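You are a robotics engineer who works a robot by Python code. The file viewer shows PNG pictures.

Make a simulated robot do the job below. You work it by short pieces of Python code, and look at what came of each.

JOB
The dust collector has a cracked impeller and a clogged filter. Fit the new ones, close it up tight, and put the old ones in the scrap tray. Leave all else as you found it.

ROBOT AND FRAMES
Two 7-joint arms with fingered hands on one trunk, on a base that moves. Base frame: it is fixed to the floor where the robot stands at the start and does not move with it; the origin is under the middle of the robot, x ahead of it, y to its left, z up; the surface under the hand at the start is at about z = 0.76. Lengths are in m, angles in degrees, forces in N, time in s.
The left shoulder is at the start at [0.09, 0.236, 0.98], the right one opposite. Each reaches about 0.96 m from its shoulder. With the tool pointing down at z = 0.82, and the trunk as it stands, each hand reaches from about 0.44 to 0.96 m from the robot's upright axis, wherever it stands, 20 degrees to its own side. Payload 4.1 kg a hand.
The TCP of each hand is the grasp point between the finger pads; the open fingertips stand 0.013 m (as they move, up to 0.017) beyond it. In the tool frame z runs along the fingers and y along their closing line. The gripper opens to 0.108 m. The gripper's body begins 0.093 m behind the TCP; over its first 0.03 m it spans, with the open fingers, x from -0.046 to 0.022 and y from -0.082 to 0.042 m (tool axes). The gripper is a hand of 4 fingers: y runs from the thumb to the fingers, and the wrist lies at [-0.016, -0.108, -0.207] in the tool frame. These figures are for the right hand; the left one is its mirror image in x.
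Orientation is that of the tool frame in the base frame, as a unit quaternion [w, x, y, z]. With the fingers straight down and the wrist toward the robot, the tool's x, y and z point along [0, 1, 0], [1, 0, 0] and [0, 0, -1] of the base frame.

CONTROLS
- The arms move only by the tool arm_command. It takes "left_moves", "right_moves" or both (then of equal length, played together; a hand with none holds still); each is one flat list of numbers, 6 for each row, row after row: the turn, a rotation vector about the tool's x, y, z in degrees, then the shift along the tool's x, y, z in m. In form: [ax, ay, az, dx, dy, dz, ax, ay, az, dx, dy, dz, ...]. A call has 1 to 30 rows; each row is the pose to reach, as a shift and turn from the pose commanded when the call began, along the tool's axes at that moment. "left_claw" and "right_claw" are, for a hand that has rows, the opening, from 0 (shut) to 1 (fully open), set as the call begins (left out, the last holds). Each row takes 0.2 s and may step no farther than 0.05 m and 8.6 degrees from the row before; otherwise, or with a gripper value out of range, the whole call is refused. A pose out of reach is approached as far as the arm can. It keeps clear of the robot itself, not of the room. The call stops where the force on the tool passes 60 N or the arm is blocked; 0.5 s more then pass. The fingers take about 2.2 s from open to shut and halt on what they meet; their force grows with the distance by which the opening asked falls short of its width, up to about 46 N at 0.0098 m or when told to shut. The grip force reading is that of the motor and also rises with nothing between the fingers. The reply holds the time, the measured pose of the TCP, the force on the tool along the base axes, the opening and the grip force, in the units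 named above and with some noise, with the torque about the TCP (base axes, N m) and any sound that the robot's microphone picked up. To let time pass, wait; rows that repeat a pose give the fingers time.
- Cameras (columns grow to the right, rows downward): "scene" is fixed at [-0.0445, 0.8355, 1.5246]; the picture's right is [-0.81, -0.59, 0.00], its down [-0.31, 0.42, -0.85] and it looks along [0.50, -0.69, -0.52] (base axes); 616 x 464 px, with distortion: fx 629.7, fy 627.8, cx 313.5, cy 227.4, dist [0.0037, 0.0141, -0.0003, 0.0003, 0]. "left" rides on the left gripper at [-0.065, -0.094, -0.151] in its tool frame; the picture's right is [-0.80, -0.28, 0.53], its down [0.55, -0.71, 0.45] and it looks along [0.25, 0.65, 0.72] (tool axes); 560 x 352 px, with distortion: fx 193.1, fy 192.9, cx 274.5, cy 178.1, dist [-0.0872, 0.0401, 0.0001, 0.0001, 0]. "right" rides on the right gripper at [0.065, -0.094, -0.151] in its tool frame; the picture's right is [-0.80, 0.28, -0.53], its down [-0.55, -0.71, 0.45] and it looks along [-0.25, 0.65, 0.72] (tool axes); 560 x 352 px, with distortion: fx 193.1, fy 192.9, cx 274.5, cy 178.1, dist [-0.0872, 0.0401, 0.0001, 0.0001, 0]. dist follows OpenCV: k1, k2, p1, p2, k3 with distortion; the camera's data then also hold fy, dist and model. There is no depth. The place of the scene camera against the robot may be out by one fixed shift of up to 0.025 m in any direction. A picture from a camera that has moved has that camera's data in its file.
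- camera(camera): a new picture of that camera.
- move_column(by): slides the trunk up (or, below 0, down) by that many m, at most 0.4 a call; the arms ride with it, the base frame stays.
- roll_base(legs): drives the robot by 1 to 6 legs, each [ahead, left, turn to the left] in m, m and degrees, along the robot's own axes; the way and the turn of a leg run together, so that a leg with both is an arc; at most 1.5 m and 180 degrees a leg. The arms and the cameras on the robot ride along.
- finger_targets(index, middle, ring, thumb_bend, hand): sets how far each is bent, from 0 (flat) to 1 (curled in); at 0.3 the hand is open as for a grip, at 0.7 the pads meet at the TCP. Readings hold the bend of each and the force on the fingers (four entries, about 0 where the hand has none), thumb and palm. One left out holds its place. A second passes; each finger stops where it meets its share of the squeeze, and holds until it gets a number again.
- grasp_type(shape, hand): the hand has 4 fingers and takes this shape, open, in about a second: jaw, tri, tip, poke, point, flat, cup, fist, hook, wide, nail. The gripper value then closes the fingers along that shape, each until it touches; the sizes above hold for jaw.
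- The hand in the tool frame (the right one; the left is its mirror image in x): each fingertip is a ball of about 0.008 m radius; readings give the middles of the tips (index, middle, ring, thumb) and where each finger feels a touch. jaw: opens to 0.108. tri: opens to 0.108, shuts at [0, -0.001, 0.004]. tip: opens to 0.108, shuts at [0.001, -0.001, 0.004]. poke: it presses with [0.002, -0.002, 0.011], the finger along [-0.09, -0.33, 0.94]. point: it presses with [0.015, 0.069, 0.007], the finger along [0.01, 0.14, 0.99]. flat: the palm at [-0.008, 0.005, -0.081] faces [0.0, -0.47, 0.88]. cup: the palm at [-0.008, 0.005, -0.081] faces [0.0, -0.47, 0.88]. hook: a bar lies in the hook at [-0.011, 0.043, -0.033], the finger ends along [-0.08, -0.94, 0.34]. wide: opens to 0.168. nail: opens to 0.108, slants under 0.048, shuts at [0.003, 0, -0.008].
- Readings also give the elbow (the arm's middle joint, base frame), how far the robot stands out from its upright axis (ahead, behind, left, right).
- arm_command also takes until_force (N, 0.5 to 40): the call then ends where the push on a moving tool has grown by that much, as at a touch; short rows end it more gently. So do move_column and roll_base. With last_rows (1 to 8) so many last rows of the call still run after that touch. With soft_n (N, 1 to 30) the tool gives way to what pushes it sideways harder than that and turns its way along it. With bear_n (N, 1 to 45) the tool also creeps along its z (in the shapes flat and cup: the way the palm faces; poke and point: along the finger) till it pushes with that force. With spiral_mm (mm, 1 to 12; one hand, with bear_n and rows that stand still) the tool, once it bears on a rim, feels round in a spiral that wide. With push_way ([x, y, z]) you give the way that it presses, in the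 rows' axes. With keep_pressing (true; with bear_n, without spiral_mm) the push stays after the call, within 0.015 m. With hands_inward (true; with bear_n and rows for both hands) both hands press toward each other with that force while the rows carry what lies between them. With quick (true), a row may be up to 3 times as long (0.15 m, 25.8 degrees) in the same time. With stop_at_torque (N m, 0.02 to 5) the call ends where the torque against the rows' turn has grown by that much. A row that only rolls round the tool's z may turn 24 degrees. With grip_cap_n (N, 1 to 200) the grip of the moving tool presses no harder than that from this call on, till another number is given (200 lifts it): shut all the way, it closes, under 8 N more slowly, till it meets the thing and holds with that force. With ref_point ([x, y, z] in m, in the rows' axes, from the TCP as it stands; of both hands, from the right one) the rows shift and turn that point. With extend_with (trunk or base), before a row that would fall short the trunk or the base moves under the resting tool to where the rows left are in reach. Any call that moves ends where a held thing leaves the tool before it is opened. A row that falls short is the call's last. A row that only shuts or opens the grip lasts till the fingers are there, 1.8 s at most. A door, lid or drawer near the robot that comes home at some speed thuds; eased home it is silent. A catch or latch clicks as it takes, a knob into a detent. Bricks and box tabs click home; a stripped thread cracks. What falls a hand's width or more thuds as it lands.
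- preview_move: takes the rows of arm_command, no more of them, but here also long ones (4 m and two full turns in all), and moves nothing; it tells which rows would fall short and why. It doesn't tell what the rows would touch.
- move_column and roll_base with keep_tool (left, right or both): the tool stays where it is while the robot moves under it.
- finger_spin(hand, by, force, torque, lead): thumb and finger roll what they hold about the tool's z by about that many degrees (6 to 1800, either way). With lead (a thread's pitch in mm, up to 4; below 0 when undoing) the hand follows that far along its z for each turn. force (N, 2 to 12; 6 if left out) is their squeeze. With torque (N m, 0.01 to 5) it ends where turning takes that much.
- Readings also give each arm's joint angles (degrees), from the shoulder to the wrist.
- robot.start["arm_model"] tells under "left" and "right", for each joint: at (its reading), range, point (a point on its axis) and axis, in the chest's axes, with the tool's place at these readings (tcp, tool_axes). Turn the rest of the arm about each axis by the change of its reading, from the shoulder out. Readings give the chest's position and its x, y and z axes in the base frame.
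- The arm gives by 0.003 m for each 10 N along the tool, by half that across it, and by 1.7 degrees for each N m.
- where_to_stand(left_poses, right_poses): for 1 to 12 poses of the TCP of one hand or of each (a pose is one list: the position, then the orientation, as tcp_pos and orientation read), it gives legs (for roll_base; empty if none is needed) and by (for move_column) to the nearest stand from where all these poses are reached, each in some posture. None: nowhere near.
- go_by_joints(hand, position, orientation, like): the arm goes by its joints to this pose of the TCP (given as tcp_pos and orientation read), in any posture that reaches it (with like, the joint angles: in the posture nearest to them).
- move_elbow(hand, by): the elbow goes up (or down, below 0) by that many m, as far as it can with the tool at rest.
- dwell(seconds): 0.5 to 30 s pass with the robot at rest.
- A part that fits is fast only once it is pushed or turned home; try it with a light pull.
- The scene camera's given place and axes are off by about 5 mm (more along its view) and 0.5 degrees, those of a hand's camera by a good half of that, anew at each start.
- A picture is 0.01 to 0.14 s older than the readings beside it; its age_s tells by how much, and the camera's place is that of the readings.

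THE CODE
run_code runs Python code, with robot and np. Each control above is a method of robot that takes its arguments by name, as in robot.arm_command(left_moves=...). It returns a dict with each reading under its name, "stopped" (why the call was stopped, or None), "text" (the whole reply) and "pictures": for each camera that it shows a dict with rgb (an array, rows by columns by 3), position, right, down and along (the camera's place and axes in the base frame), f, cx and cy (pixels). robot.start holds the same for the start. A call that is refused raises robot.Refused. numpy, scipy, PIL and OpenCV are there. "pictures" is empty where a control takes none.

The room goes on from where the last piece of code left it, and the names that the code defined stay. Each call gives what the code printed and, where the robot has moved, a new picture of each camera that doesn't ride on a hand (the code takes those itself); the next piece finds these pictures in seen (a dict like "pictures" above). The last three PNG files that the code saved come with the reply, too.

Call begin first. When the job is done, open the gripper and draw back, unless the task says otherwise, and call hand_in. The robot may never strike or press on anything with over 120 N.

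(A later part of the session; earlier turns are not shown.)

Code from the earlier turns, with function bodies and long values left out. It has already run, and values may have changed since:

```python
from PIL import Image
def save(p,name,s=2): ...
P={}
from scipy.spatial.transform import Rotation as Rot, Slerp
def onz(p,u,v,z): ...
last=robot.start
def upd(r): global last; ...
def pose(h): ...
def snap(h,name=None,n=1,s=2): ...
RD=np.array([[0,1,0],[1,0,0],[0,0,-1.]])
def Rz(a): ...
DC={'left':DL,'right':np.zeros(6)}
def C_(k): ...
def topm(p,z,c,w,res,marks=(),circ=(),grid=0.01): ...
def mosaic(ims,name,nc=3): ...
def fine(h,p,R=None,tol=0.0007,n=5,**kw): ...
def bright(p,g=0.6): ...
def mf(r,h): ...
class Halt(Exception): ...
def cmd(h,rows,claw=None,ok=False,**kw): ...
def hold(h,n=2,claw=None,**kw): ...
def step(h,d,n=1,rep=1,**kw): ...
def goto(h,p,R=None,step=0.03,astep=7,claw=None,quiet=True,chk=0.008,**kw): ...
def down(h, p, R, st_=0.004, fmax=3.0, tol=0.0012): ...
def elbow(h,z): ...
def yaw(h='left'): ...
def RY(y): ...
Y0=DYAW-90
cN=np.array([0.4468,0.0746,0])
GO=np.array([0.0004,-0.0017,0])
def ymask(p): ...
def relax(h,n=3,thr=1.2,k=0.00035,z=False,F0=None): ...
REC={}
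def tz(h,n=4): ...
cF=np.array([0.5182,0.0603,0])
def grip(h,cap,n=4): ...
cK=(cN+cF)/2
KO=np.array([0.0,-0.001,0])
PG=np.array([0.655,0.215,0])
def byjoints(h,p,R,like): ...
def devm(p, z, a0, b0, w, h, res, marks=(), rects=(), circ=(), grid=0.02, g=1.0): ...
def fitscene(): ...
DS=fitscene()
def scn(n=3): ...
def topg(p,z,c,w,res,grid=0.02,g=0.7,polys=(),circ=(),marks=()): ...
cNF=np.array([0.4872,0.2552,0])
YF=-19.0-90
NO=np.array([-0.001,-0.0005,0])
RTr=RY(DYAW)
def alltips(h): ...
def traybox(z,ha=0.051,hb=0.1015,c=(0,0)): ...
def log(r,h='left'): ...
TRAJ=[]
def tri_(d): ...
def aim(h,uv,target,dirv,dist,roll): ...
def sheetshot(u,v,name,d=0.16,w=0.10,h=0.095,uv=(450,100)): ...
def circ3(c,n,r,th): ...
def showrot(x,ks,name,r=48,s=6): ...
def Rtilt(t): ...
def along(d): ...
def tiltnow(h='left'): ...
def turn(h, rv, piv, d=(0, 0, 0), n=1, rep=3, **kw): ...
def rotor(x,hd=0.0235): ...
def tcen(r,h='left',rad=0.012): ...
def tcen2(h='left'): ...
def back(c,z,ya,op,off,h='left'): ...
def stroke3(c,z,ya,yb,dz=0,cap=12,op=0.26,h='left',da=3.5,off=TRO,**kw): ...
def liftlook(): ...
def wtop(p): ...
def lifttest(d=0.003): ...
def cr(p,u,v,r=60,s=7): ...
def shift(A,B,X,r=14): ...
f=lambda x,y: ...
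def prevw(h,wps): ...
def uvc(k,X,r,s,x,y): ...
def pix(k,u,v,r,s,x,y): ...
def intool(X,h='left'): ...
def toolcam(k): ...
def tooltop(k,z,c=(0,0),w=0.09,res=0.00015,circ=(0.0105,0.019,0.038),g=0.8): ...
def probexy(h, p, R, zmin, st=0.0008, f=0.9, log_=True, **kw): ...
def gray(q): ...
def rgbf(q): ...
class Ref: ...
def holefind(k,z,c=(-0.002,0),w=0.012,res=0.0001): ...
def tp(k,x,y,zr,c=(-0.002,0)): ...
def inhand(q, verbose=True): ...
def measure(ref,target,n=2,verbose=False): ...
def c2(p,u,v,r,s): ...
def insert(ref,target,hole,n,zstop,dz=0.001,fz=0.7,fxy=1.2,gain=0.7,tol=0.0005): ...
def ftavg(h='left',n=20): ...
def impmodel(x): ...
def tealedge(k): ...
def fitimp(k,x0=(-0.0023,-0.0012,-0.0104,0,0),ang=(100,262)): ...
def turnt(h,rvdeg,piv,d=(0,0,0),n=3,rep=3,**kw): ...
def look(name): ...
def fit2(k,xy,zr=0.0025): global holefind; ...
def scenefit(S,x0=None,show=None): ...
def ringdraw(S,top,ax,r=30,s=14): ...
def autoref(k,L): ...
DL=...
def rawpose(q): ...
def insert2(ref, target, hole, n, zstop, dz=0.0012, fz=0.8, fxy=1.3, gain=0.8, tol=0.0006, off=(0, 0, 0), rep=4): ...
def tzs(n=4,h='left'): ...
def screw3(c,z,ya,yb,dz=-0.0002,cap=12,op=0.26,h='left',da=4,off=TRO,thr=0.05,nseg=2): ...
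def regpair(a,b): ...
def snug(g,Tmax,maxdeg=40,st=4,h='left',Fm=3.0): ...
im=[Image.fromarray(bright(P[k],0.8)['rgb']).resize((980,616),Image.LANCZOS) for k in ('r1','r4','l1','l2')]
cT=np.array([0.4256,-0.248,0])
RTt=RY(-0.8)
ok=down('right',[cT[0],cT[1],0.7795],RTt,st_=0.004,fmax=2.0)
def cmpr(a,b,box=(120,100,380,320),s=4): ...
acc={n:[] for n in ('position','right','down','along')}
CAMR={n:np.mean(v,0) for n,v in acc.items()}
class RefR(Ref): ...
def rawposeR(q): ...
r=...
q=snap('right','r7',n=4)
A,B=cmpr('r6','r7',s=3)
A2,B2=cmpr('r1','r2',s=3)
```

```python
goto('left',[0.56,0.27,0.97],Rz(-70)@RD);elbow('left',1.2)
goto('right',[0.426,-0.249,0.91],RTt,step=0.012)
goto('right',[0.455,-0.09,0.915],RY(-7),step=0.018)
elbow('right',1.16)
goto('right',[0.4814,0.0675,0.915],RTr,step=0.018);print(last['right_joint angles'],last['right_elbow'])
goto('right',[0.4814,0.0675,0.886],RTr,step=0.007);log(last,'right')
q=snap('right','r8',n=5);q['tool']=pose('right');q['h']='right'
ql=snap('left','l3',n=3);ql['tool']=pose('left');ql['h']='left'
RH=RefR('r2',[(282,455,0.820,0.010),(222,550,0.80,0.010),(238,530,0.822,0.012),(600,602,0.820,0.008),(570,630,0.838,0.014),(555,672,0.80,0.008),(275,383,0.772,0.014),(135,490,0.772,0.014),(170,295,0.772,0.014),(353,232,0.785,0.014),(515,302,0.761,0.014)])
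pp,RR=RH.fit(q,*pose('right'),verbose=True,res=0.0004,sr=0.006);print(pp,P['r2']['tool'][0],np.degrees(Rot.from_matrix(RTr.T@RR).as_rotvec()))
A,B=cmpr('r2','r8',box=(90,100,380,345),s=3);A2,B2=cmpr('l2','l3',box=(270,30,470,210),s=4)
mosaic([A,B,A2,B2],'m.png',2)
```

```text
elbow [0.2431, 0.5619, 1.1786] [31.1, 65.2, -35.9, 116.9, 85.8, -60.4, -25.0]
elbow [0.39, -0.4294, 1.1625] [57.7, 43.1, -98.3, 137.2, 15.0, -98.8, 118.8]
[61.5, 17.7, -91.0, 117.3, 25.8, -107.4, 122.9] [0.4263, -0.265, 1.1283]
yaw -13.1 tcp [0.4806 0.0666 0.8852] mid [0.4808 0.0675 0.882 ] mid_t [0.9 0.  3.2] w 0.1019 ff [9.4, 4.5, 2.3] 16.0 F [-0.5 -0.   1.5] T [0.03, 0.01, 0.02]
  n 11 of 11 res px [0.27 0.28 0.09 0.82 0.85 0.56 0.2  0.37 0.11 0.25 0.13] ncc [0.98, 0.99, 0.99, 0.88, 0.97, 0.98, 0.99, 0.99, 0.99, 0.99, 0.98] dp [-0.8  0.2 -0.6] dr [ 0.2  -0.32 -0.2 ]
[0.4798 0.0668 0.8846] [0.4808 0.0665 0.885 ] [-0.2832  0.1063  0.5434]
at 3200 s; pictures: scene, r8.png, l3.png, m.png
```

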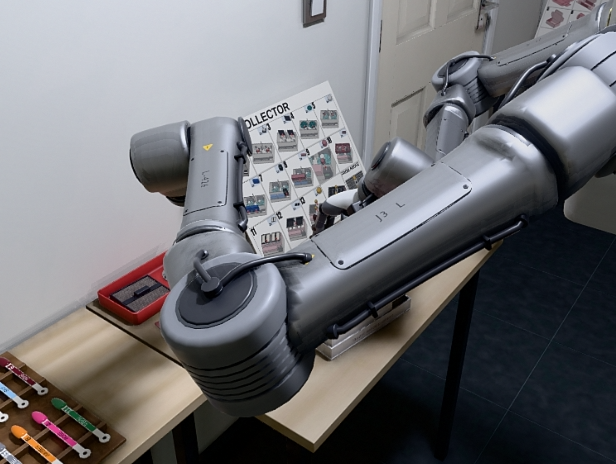

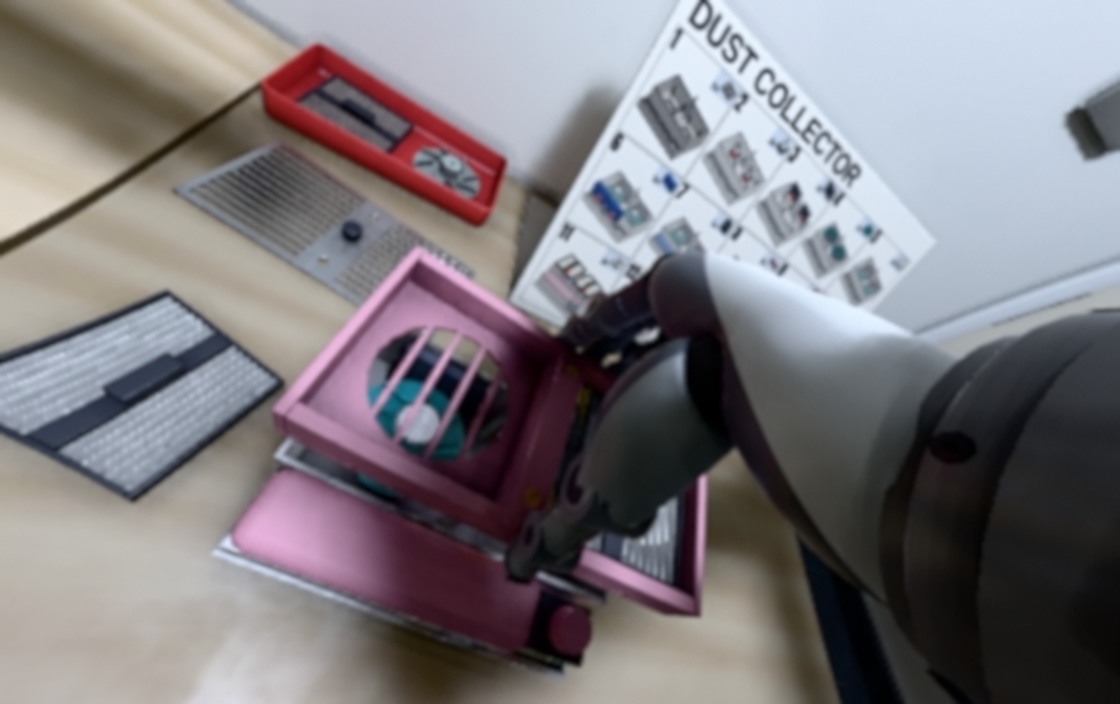

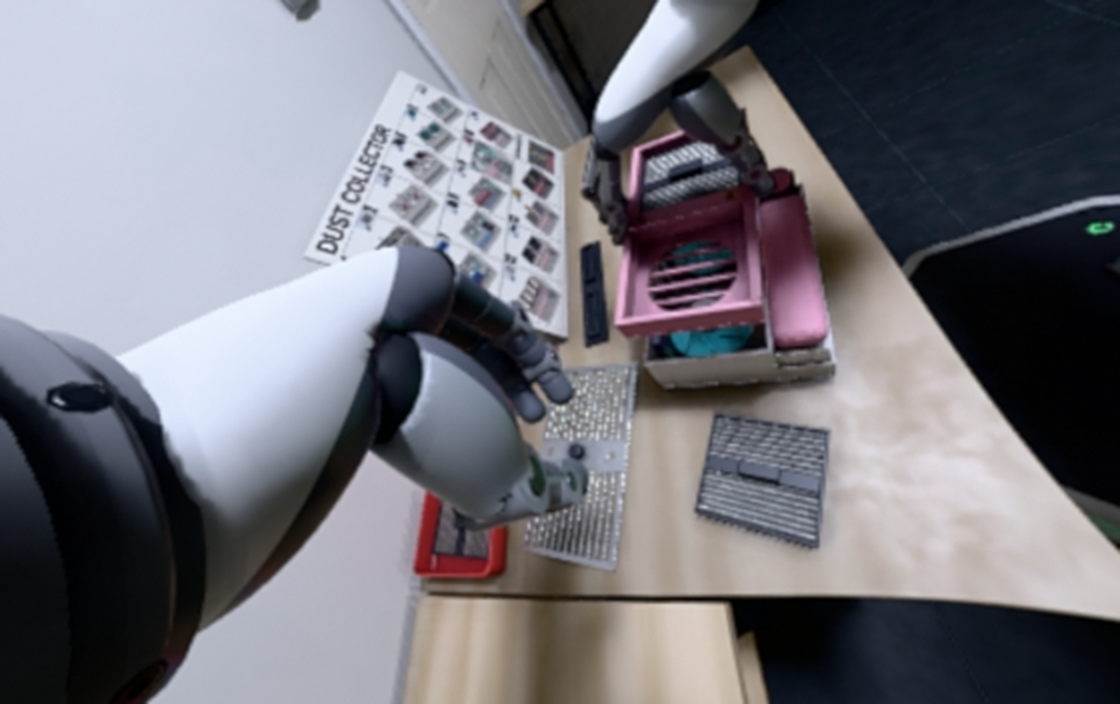

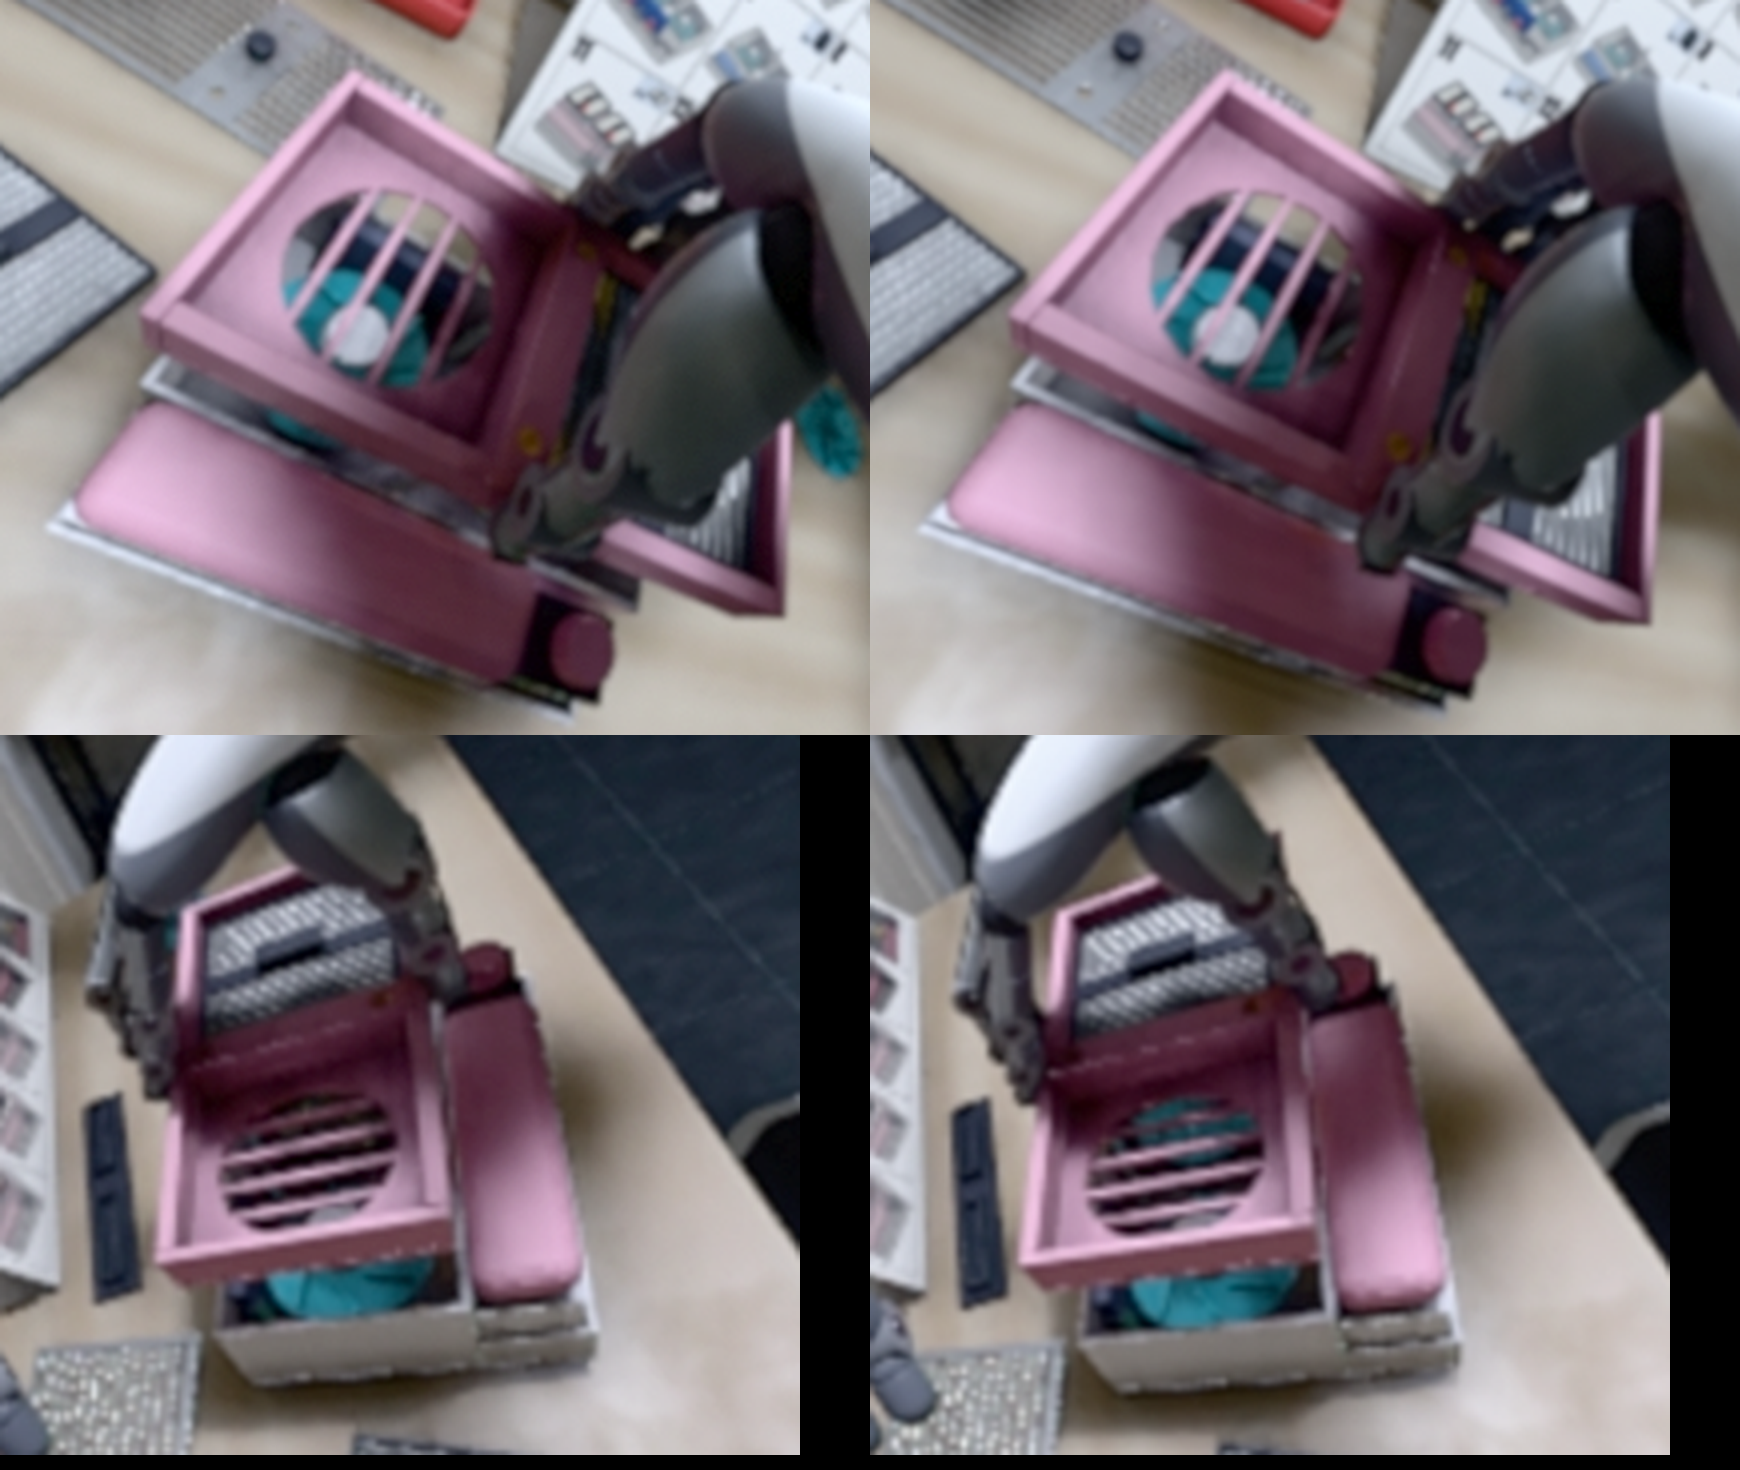

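```python
r=upd(robot.move_elbow(hand='right',by=0.035));print(last['right_elbow'],last['right_joint angles'])
pT,RT2=P['r2']['tool'];pT=pT+[0.0002,0.0004,0]
F0r=np.array([0,0,-1.3])
def measR():
    q=snap('right',n=2);pp,RR=RH.fit(q,*pose('right'),it=2,res=0.0004,sr=0.006);return q,pp,RR
q,pp,RR=measR()
for i in range(14):
    e=pT-pp;rv=np.degrees(Rot.from_matrix(RR.T@RT2).as_rotvec())
    d=np.array([0.7*e[0],0.7*e[1],-(0.002 if pp[2]>0.881 or pp[2]<0.874 else 0.0012)*(1 if np.linalg.norm(e[:2])<0.0009 or pp[2]>0.881 else 0.3)])
    r=cmd('right',[list(rv*[0.3,0.3,0.6])+list(RR.T@d)]*4,ok=True);F=mf(r,'right')-F0r
    q,pp,RR=measR()
    print('vis',pp.round(4),'tcp',r['right_tcp_pos'],'err',((pT-pp)[:2]*1000).round(1),'yaw err %.2f'%np.degrees(Rot.from_matrix(RR.T@RT2).as_rotvec())[2],'F',F.round(1),'T',r['right_torque'])
    if F[2]>1.5 or np.linalg.norm(F[:2])>2 or r['stopped'] or pp[2]<0.870: break
```

```text
[0.4359, -0.2541, 1.153] [65.7, 17.5, -98.2, 115.0, 28.3, -101.8, 129.7]
vis [0.4809 0.0677 0.8834] tcp [0.4818, 0.0665, 0.8834] err [ 0.  -0.8] yaw err -0.01 F [ 0.1  0.2 -0. ] T [0.01, -0.02, 0.01]
vis [0.4806 0.0668 0.8812] tcp [0.483, 0.0651, 0.8809] err [0.4 0.1] yaw err 0.02 F [ 0.1  0.1 -0.1] T [0.03, -0.01, 0.02]
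vis [0.4811 0.0676 0.8793] tcp [0.4827, 0.0679, 0.8796] err [-0.2 -0.8] yaw err 0.03 F [-0.3 -0.3  0. ] T [0.01, -0.02, -0.02]
vis [0.4803 0.0674 0.8781] tcp [0.4809, 0.0686, 0.8778] err [ 0.7 -0.5] yaw err 0.04 F [-0.1 -0.2  0.1] T [0.01, -0.02, -0.01]
vis [0.4811 0.0669 0.8779] tcp [0.4821, 0.0666, 0.8777] err [-0.2 -0. ] yaw err 0.03 F [ 0.   0.1 -0. ] T [-0.01, 0.01, 0.0]
vis [0.4807 0.0668 0.8768] tcp [0.4809, 0.0666, 0.8762] err [0.3 0. ] yaw err 0.03 F [0.1 0.2 0.3] T [0.0, -0.01, 0.0]
vis [0.4808 0.0672 0.8755] tcp [0.4819, 0.0674, 0.8753] err [ 0.2 -0.3] yaw err 0.04 F [ 0.2 -0.1 -0.2] T [0.02, -0.03, 0.01]
vis [0.4803 0.0671 0.8744] tcp [0.481, 0.0666, 0.8743] err [ 0.6 -0.2] yaw err 0.08 F [ 0.4 -0.2  0.3] T [-0.01, -0.03, 0.01]
vis [0.4812 0.0665 0.8726] tcp [0.4832, 0.0658, 0.8727] err [-0.3  0.3] yaw err 0.05 F [0.1 0.  0. ] T [0.0, -0.01, 0.02]
vis [0.4807 0.0666 0.8704] tcp [0.4812, 0.0666, 0.8705] err [0.3 0.3] yaw err 0.04 F [0.3 0.4 0. ] T [0.0, -0.03, 0.03]
vis [0.4815 0.0665 0.8686] tcp [0.4833, 0.0654, 0.8684] err [-0.5  0.3] yaw err 0.07 F [0.2 0.2 0. ] T [0.01, 0.0, 0.0]
at 3215 s; pictures: scene
```

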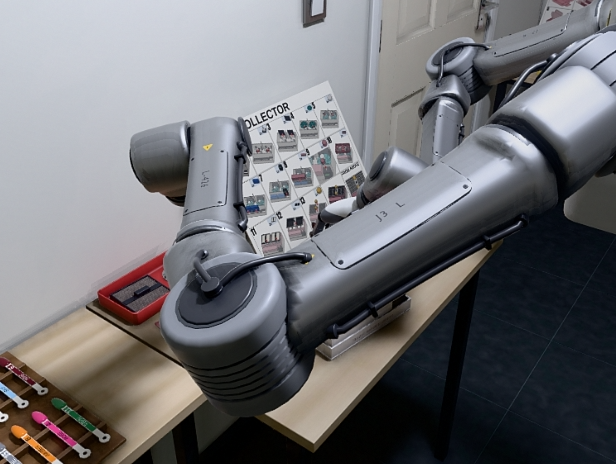

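```python
while pose('right')[0][2]>0.8435:
    p0=pose('right')[0];dz=min(0.004,p0[2]-0.8420)
    r=step('right',[0.15*(0.4816-p0[0]),0.15*(0.0671-p0[1]),-dz],2,3,ok=True);F=mf(r,'right')-F0r
    print(r['right_tcp_pos'],F.round(1),r['right_torque'])
    if F[2]>1.5 or np.linalg.norm(F[:2])>2 or r['stopped']: raise Halt('force')
for i in range(9):
    r=step('right',[0,0,-0.0008],1,4,ok=True);F=mf(r,'right')-F0r
    print(r['right_tcp_pos'],F.round(1),r['right_torque'],r['right_finger forces'])
    if F[2]>3.5 or np.linalg.norm(F[:2])>2.5 or r['stopped']: break
q=snap('right','r9',n=4);q['tool']=pose('right');q['h']='right'
ql=snap('left','l4',n=3);ql['tool']=pose('left');ql['h']='left'
print(last['right_touch'])
A,B=cmpr('r1','r9',box=(90,100,380,345),s=3);A2,B2=cmpr('l1','l4',box=(270,30,470,210),s=4)
mosaic([A,B,A2,B2],'m.png',2)
```

```text
[0.4821, 0.0665, 0.8653] [0.3 0.3 0.2] [0.0, -0.01, -0.02]
[0.4828, 0.0672, 0.861] [ 0.2  0.1 -0. ] [0.01, 0.02, 0.02]
[0.4832, 0.0664, 0.8569] [-0.  -0.1 -0.1] [0.04, -0.01, 0.01]
[0.4834, 0.0677, 0.8518] [-0.4  0.1  0.2] [0.04, -0.01, -0.01]
[0.4818, 0.0682, 0.849] [ 1.4 -0.2  1.1] [-0.03, 0.0, 0.06]
[0.4826, 0.067, 0.8458] [ 1.7 -0.   0.3] [0.02, 0.01, 0.04]
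[0.4817, 0.0653, 0.8406] [ 2.6 -0.4  0.9] [0.02, 0.0, 0.04]
Traceback (most recent call last):
  File "code162", line 5, in <module>
    if F[2]>1.5 or np.linalg.norm(F[:2])>2 or r['stopped']: raise Halt('force')
                                                            ^^^^^^^^^^^^^^^^^^^
Halt: force
at 3226 s; pictures: scene
```

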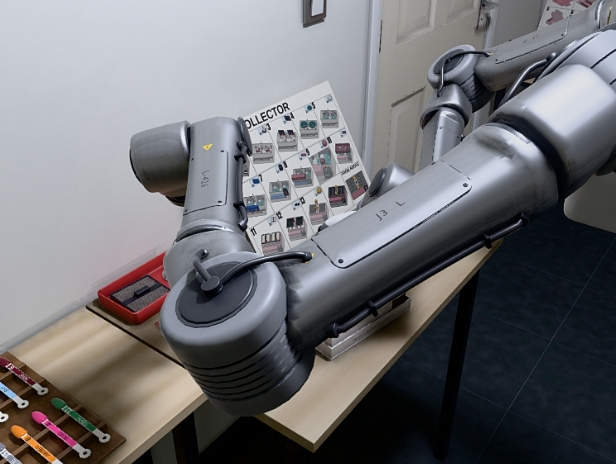

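```python
print(relax('right',4,thr=0.7,k=0.0003,F0=F0r))
for i in range(9):
    r=step('right',[0,0,-0.0007],1,4,ok=True);F=mf(r,'right')-F0r
    print(r['right_tcp_pos'],F.round(1),r['right_torque'],r['right_finger forces'])
    if F[2]>3.5 or np.linalg.norm(F[:2])>2.5 or r['stopped']: break
q=snap('right','r9',n=4);q['tool']=pose('right');q['h']='right'
ql=snap('left','l4',n=3);ql['tool']=pose('left');ql['h']='left'
print(last['right_touch'])
A,B=cmpr('r1','r9',box=(90,100,380,345),s=3);A2,B2=cmpr('l1','l4',box=(270,30,470,210),s=4)
mosaic([A,B,A2,B2],'m.png',2)
```

```text
[ 0.2   0.34 -1.49]
[0.484, 0.0666, 0.842] [0.4 0.1 0.1] [0.06, 0.01, 0.04] [7.4, 5.5, 2.4, 0.0, 14.2, 0.0]
[0.4825, 0.0668, 0.8409] [ 0.5 -0.3  1.5] [-0.01, 0.05, 0.04] [7.5, 4.7, 2.5, 0.1, 14.5, 0.1]
[0.483, 0.0665, 0.8394] [1.9 0.4 2.8] [0.03, 0.05, 0.02] [8.5, 5.1, 2.7, 0.1, 14.6, 0.0]
[0.4831, 0.0666, 0.8393] [1.9 0.4 3.1] [-0.02, 0.03, 0.05] [8.1, 4.9, 2.7, 0.1, 14.7, 0.0]
[0.483, 0.0663, 0.839] [1.4 1.6 5.3] [-0.04, 0.05, 0.04] [8.0, 5.0, 2.6, 0.0, 15.0, 0.0]
[[0.0086, 0.0518, -0.0038], [-0.0085, 0.0534, 0.0051], [-0.0263, 0.0524, 0.0012], [-0.0062, -0.0525, -0.003]]
at 3236 s; pictures: scene, r9.png, l4.png, m.png
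```

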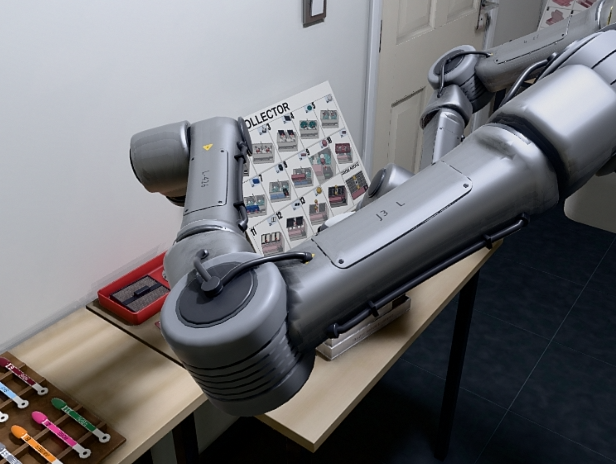

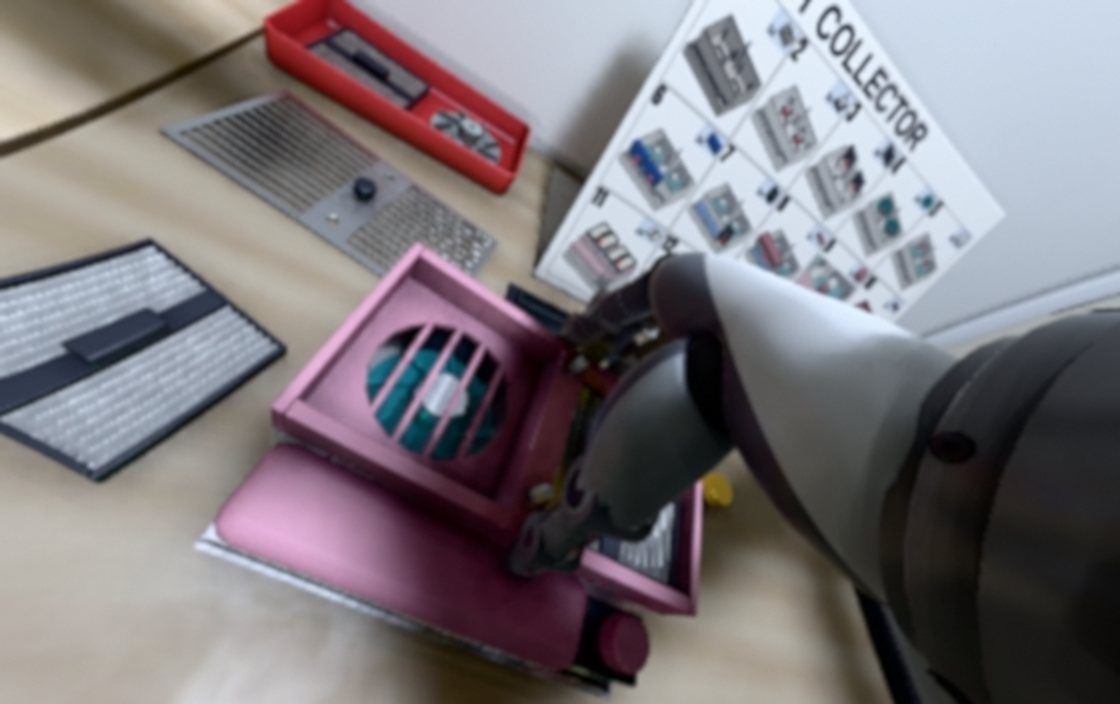

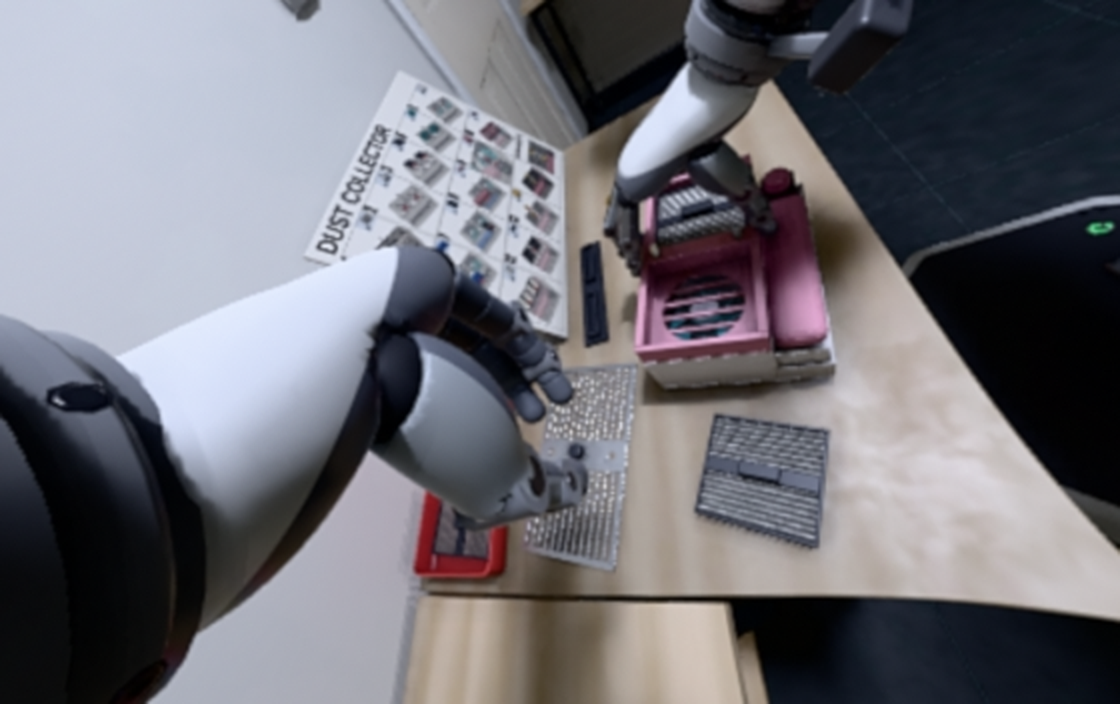

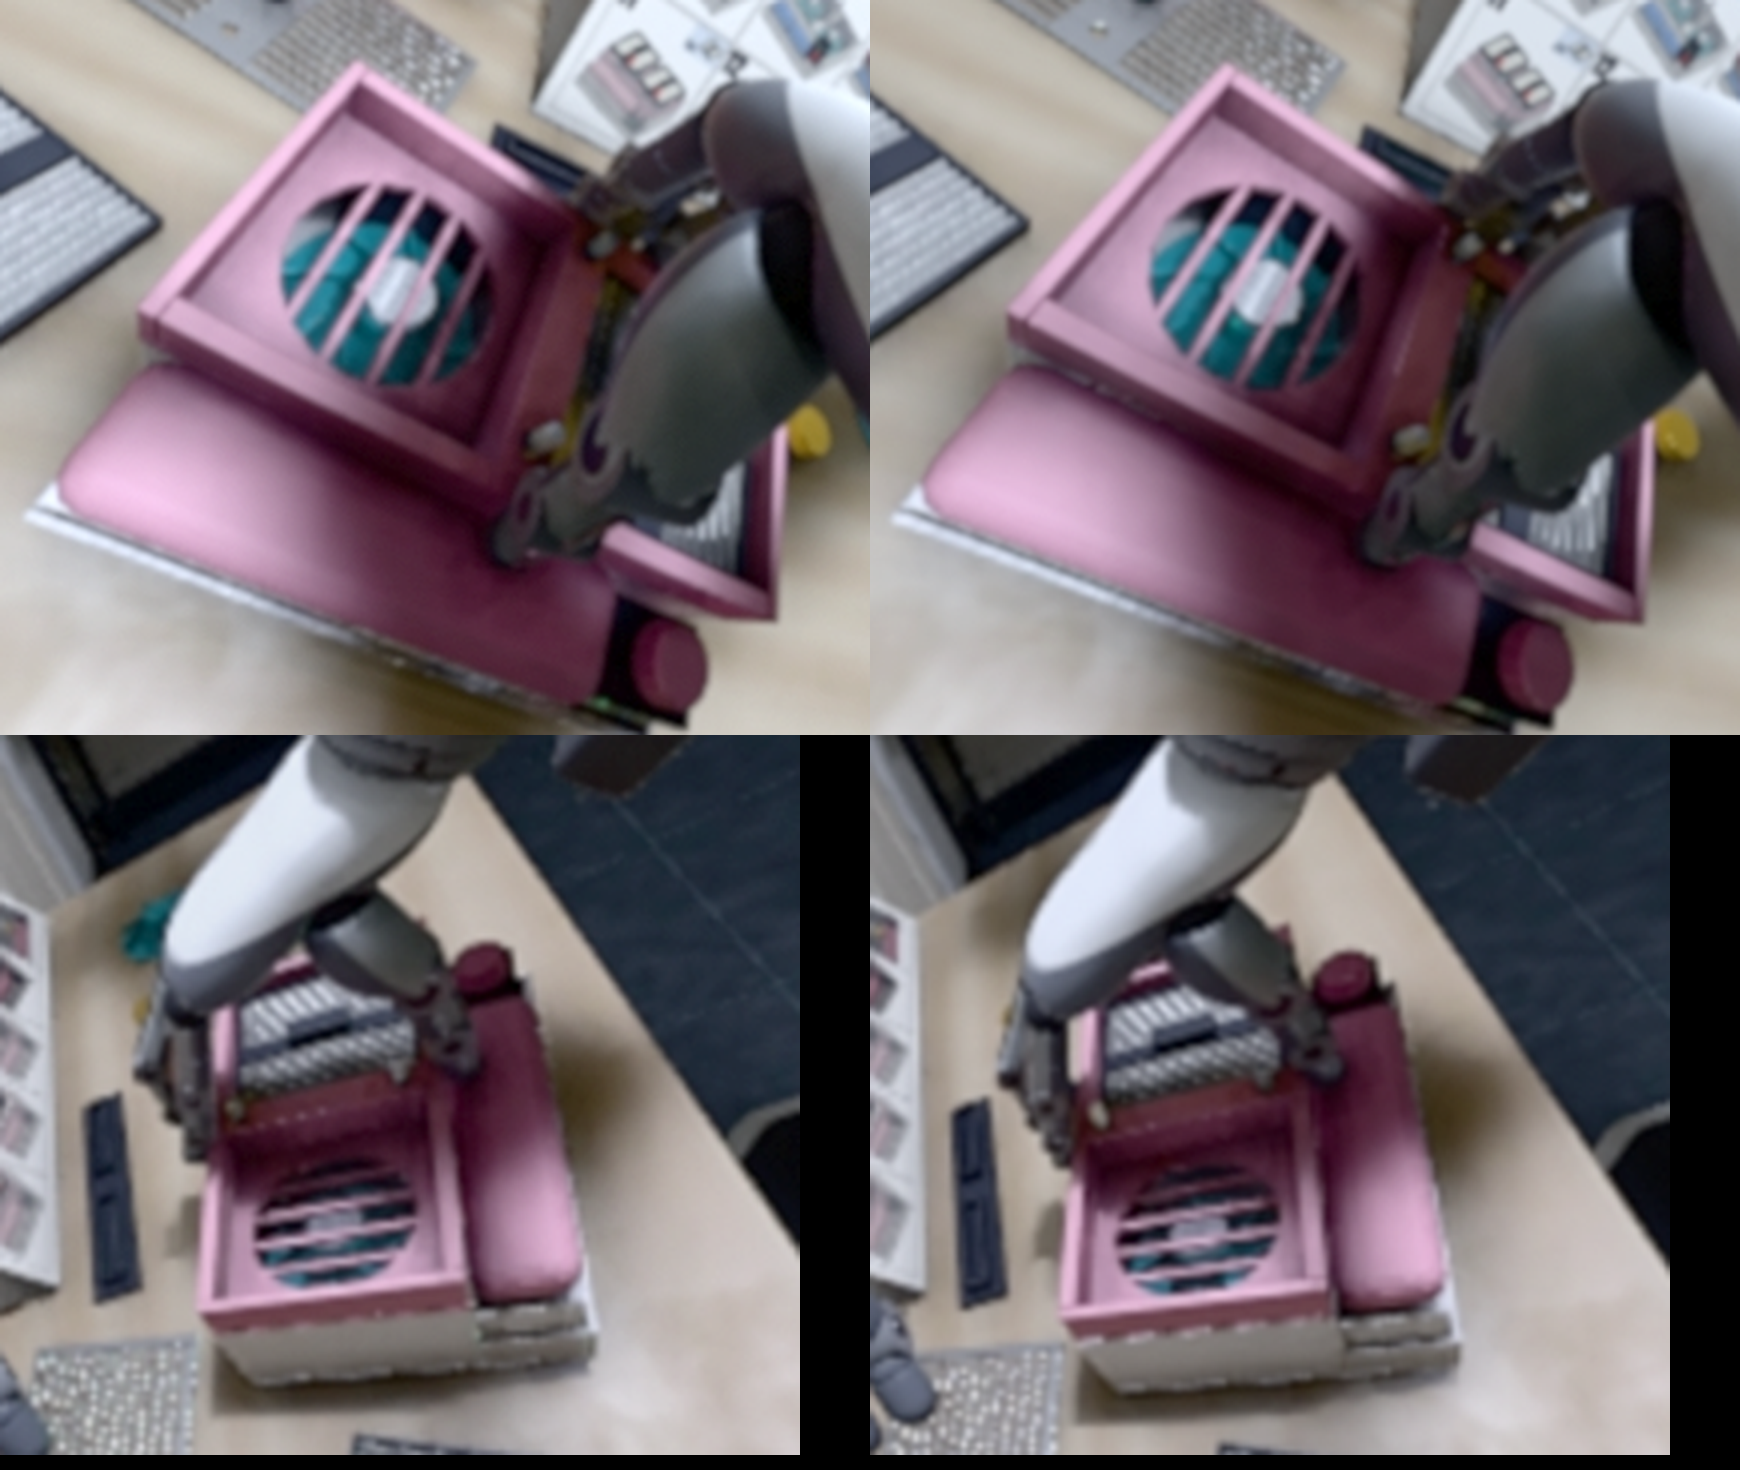

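```python
r=step('right',[0.0003,0.0003,0.0009],1,2,ok=True);log(r,'right')
r=hold('right',3,0.72,ok=True);log(r,'right')
p0=pose('right')[0]
for i in range(3):
    r=goto('right',[p0[0],p0[1],0.86],step=0.005,ok=True)
    if not r['stopped']: break
log(r,'right')
goto('right',[p0[0],p0[1],0.93],step=0.02)
goto('right',[0.45,-0.15,0.95],RY(0),step=0.03)
goto('right',[0.42,-0.40,0.98],RY(0),step=0.035)
upd(robot.grasp_type(shape='jaw',hand='right'));hold('right',2,0.8,grip_cap_n=200)
print(last['right_elbow'],last['right_joint angles'])
upd(robot.grasp_type(shape='nail',hand='left'));hold('left',2,0.185,grip_cap_n=20)
print(REC['oldf_seated'].keys(),REC['newf_test'].keys())
for k in ('oldf_seated','newf_test'): print(k,{a:(b if a!='img' else None) for a,b in REC[k].items()})
print(cNF,YF,NO,{k:P[k].get('tool',[None])[0] for k in ('h1','h2','h3','h4','h5','o0','o1','o2','o3','t1','t2','t3','k1','k2','k3','k4')})
mosaic([Image.fromarray(bright(P[k],0.8)['rgb']).resize((980,616),Image.LANCZOS) for k in ('o1','o2','o3','k3')],'m.png',2)
```

```text
yaw -12.7 tcp [0.4831 0.0665 0.8392] mid [0.4838 0.0675 0.8354] mid_t [1.1 0.5 3.8] w 0.1008 ff [7.8, 4.8, 2.3] 14.8 F [ 0.4 -0.1  3.5] T [-0.07, 0.02, 0.0]
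yaw -12.6 tcp [0.4833 0.0669 0.8393] mid [0.4822 0.0676 0.8395] mid_t [ 0.4 -1.3 -0.2] w 0.1187 ff [0.0, 0.1, 0.0] 0.0 F [-0.1 -0.1  0.1] T [0.01, 0.02, 0.01]
yaw -12.6 tcp [0.4845 0.0673 0.8597] mid [0.4832 0.0683 0.8601] mid_t [ 0.7 -1.4 -0.4] w 0.1187 ff [0.0, 0.0, 0.0] 0.0 F [0.5 0.  0.4] T [0.01, -0.02, 0.05]
[0.1062, -0.3241, 0.9306] [1.0, 10.8, 20.9, 143.4, 22.0, -109.8, -3.3]
dict_keys(['pose', 'tips', 'touch', 'img']) dict_keys(['pose', 'tips', 'touch', 'img'])
oldf_seated {'pose': (array([0.4947, 0.117 , 0.8344]), array([[ 0.9754, -0.2206,  0.0004],
       [-0.2206, -0.9754,  0.004 ],
       [-0.0004, -0.004 , -1.    ]])), 'tips': [[-0.0024, 0.008, -0.0084], [0.0086, -0.0014, -0.0637], [0.0268, -0.0035, -0.0714], [-0.0002, -0.015, -0.0091]], 'touch': [[-0.0038, 0.0019, -0.0066], None, None, [-0.0015, -0.0095, -0.0091]], 'img': None}
newf_test {'pose': (array([0.489 , 0.2554, 0.7778]), array([[ 0.9449, -0.3274,  0.0039],
       [-0.3274, -0.9449, -0.0007],
       [ 0.0039, -0.0007, -1.    ]])), 'tips': [[-0.0028, 0.0116, -0.0081], [0.0093, -0.002, -0.0641], [0.027, -0.0048, -0.0712], [-0.0017, -0.0112, -0.0089]], 'touch': [[-0.0029, 0.0073, -0.008], None, None, [-0.0018, -0.0042, -0.0072]], 'img': None}
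[0.4872 0.2552 0.    ] -109.0 [-0.001  -0.0005  0.    ] {'h1': array([0.5473, 0.0353, 0.9196]), 'h2': array([0.5442, 0.0835, 0.9002]), 'h3': array([0.5515, 0.1385, 0.9086]), 'h4': array([0.5576, 0.125 , 0.8853]), 'h5': array([0.5456, 0.06  , 0.9028]), 'o0': None, 'o1': None, 'o2': None, 'o3': None, 't1': array([0.7606, 0.2789, 0.8791]), 't2': None, 't3': None, 'k1': array([0.5544, 0.2359, 0.852 ]), 'k2': array([0.5565, 0.2895, 0.8493]), 'k3': None, 'k4': None}
at 3254 s; pictures: scene, m.png
```

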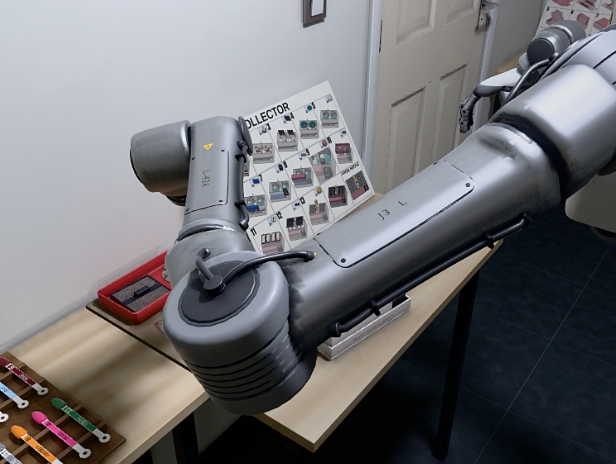

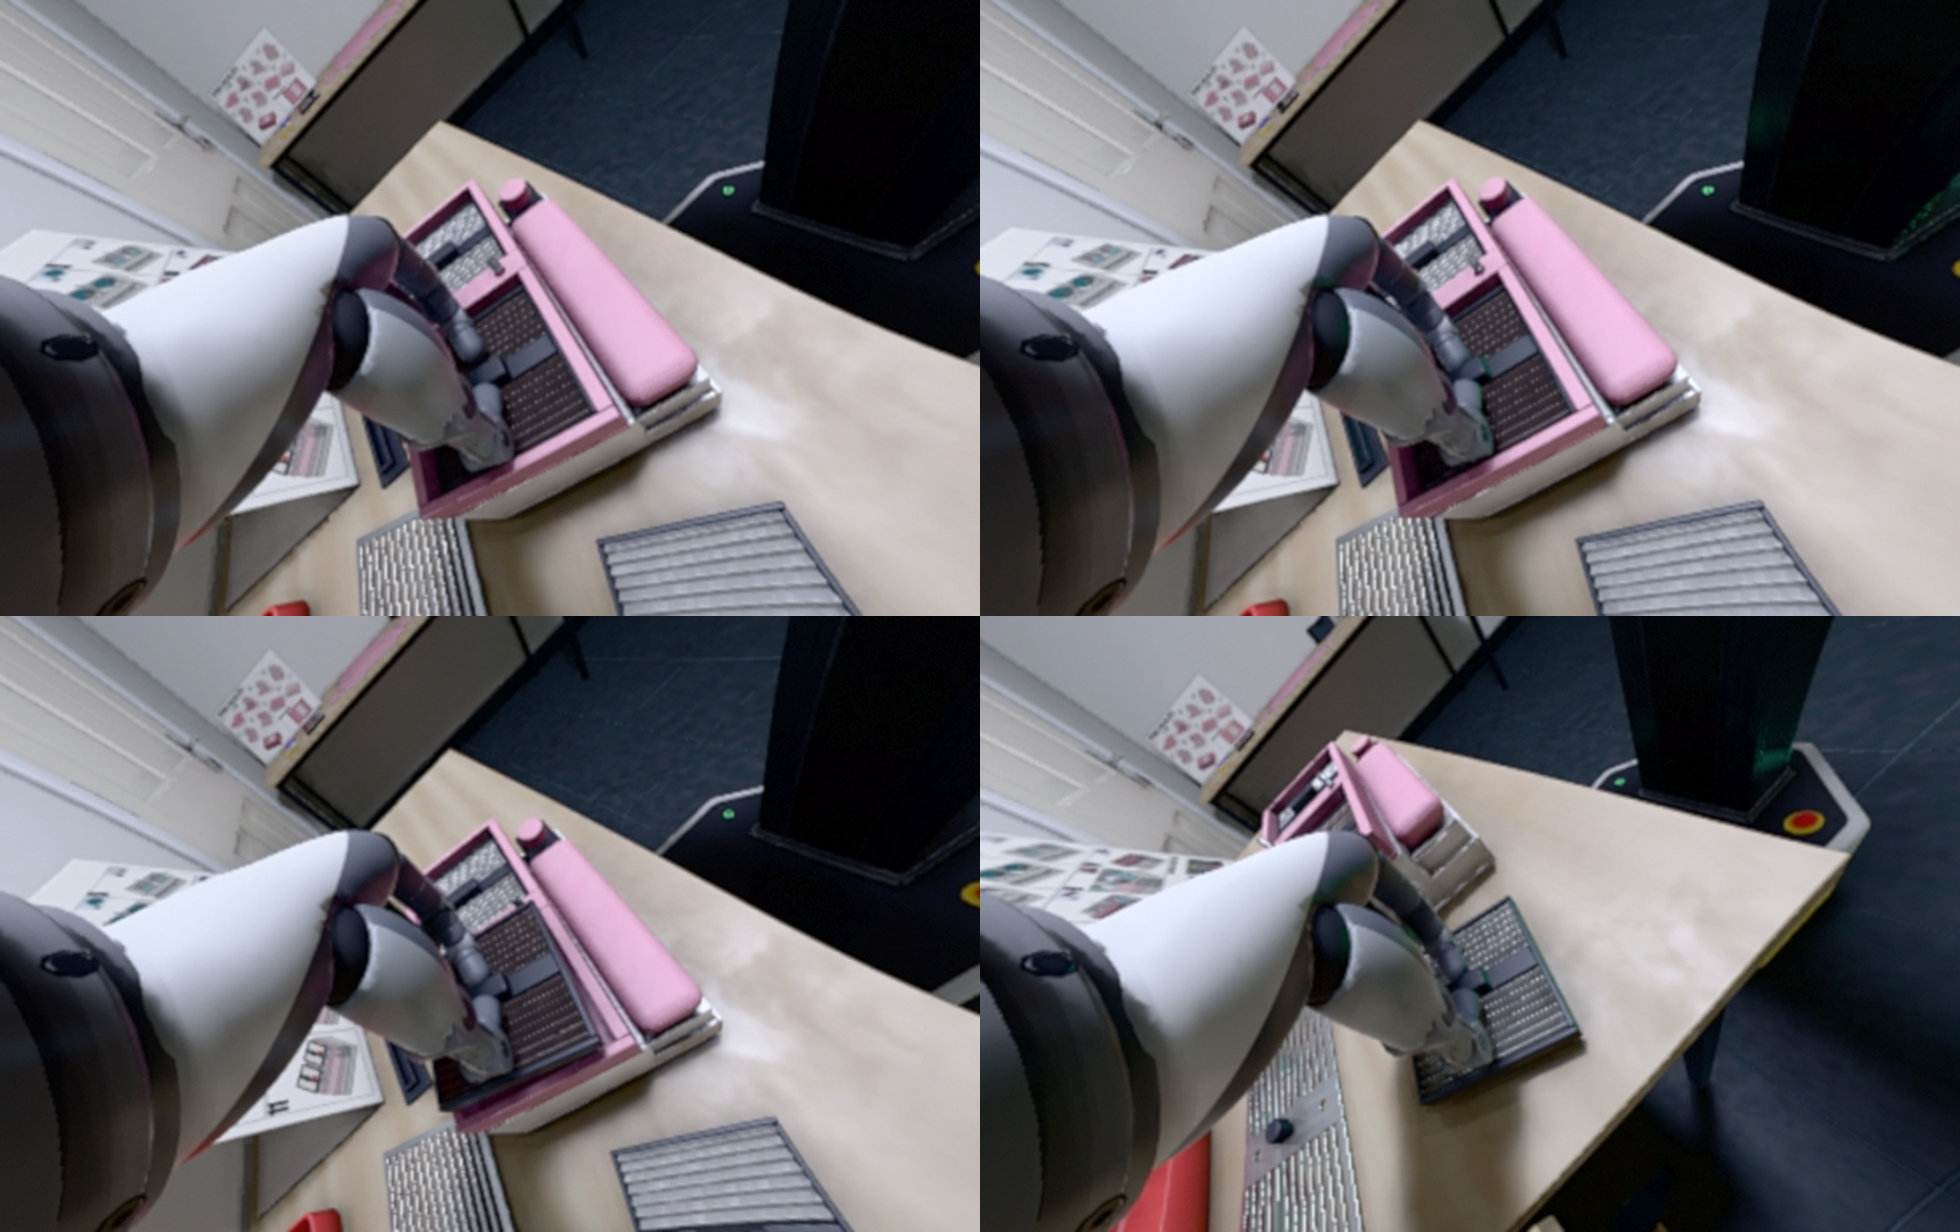

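```python
import inspect
print(pose('left'),yaw('left'))
print(list(P.keys()))
print(REC.keys())
print(cNF,YF,NO,PG,KO,cK,cN,cF,GO,Y0)
```

```text
(array([0.5574, 0.2694, 0.9699]), array([[ 0.9401,  0.3408, -0.0016],
       [ 0.3408, -0.9401, -0.0023],
       [-0.0023,  0.0016, -1.    ]])) -70.0768590864732
['scene', 'left', 'right', 's1', 's2', 'd1', 'c0', 'c1', 'c2', 'c3', 'c4', 'c5', 'nail_air', 'tip_air', 'n0', 'n1', 'air', 'n2', 'e1', 'e2', 'e3', 'n3', 'n4', 'n5', 'f1', 'f2', 'g0', 'g1', 'g2', 'h1', 'h2', 'h3', 'k1', 'k2', 'k3', 'k4', 't1', 'o0', 'o1', 'o2', 'o3', 't2', 't3', 'h4', 'h5', 'r0', 'l0', 'r1', 'l1', 'r2', 'l2', 'i1', 'i2', 'i3', 'i4', 'w0', 'w1', 'w2', 'j3', 'j4', 'sh1', 'sh2', 'sh3', 'j1', 'j2', 'SW3', 'SW0', 'w3', 'w4', 'w5', 'SW4', 'w6', 'w7', 'SW5', 'la', 'lb', 'wn0', 'wn1', 'SW6', 'wn2', 'wn3', 'wn4', 'wn5', 'SW7', 'b1', 'b2', 'b3', 'ni1', 'ni2', 'ni3', 'ni4', 'ni5', 'ni6', 'ni7', 'ni8', 'ni9', 'nailair2', 'ni10', 'ni11', 'ni12', 'ni13', 'ni14', 'ni15', 'ni16', 'ni17', 'oi0', 'oi1', 'oi2', 'oi3', 'oi4', 'oi5', 'oi6', 'oi7', 'oi8', 'SW8', 'sc0', 'sc1', 'm1', 'm2', 'm3', 'SW9', 'sr0', 'ni18', 'ni19', 'ni20', 'ni21', 'ni22', 'ins0', 'ins1', 'r3', 'ins2', 'ins3', 'SX0', 'ins4', 'ins5', 'Sins5', 'ins6', 'Sins6', 'ins7', 'ins8', 'q1', 'q2', 'q3', 'SQ', 'sr1', 'wn6', 'wn7', 'wn8', 'wn9', 'wn10', 'wn11', 'wn12', 'SN2', 'SN3', 'SN4', 'wn13', 'SN5', 'q4', 'q5', 'SN6', 'r4', 'r5', 'r6', 'r7', 'r8', 'l3', 'r9', 'l4']
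dict_keys(['nutN_free', 'nut1_put', 'nutF_free', 'nut2_put', 'grille_seated', 'grille_put', 'newf_test', 'oldf_seated', 'tray_seated', 'wnut_free', 'wnut_put', 'newimp_table', 'newimp_put', 'oldimp_seated', 'tray_table'])
[0.4872 0.2552 0.    ] -109.0 [-0.001  -0.0005  0.    ] [0.655 0.215 0.   ] [ 0.    -0.001  0.   ] [0.4825 0.0674 0.    ] [0.4468 0.0746 0.    ] [0.5182 0.0603 0.    ] [ 0.0004 -0.0017  0.    ] -102.69132851124886
at 3254 s; pictures: none, as the robot has not moved
```

```python
print(DC,DS, DL)
ims=[Image.fromarray(bright(P[k],0.7)['rgb']).resize((840,528),Image.LANCZOS) for k in ['k3','o1','o2','o3']]
mosaic(ims,'m.png',2)
S=scn();save(S,'S.png',2)
q=snap('left','l5',n=2);q['tool']=pose('left')
```

```text
{'left': array([-0.0004,  0.0005,  0.0029, -0.0011,  0.0037,  0.0048]), 'right': array([0., 0., 0., 0., 0., 0.]), 'scene': array([0., 0., 0., 0., 0., 0.])} [-0.0155  0.0115  0.011   0.0012 -0.0012 -0.0066] [(array([ 0.4115, -0.0198,  0.82  ]), 0.008), (array([ 0.508 , -0.0416,  0.82  ]), 0.008), (array([0.5523, 0.1544, 0.82  ]), 0.008), (array([0.4558, 0.1762, 0.82  ]), 0.008), (array([0.3998, 0.0176, 0.838 ]), 0.014), (array([0.3886, 0.0403, 0.824 ]), 0.008), (array([0.4156, 0.0335, 0.824 ]), 0.008), (array([0.4928, 0.1156, 0.8155]), 0.016), (array([0.4468, 0.0752, 0.857 ]), 0.005), (array([ 0.5073, -0.0153,  0.813 ]), 0.008), (array([0.5183, 0.0334, 0.813 ]), 0.008), (array([0.5294, 0.0822, 0.813 ]), 0.008)]
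at 3254 s; pictures: m.png, S.png, l5.png
```

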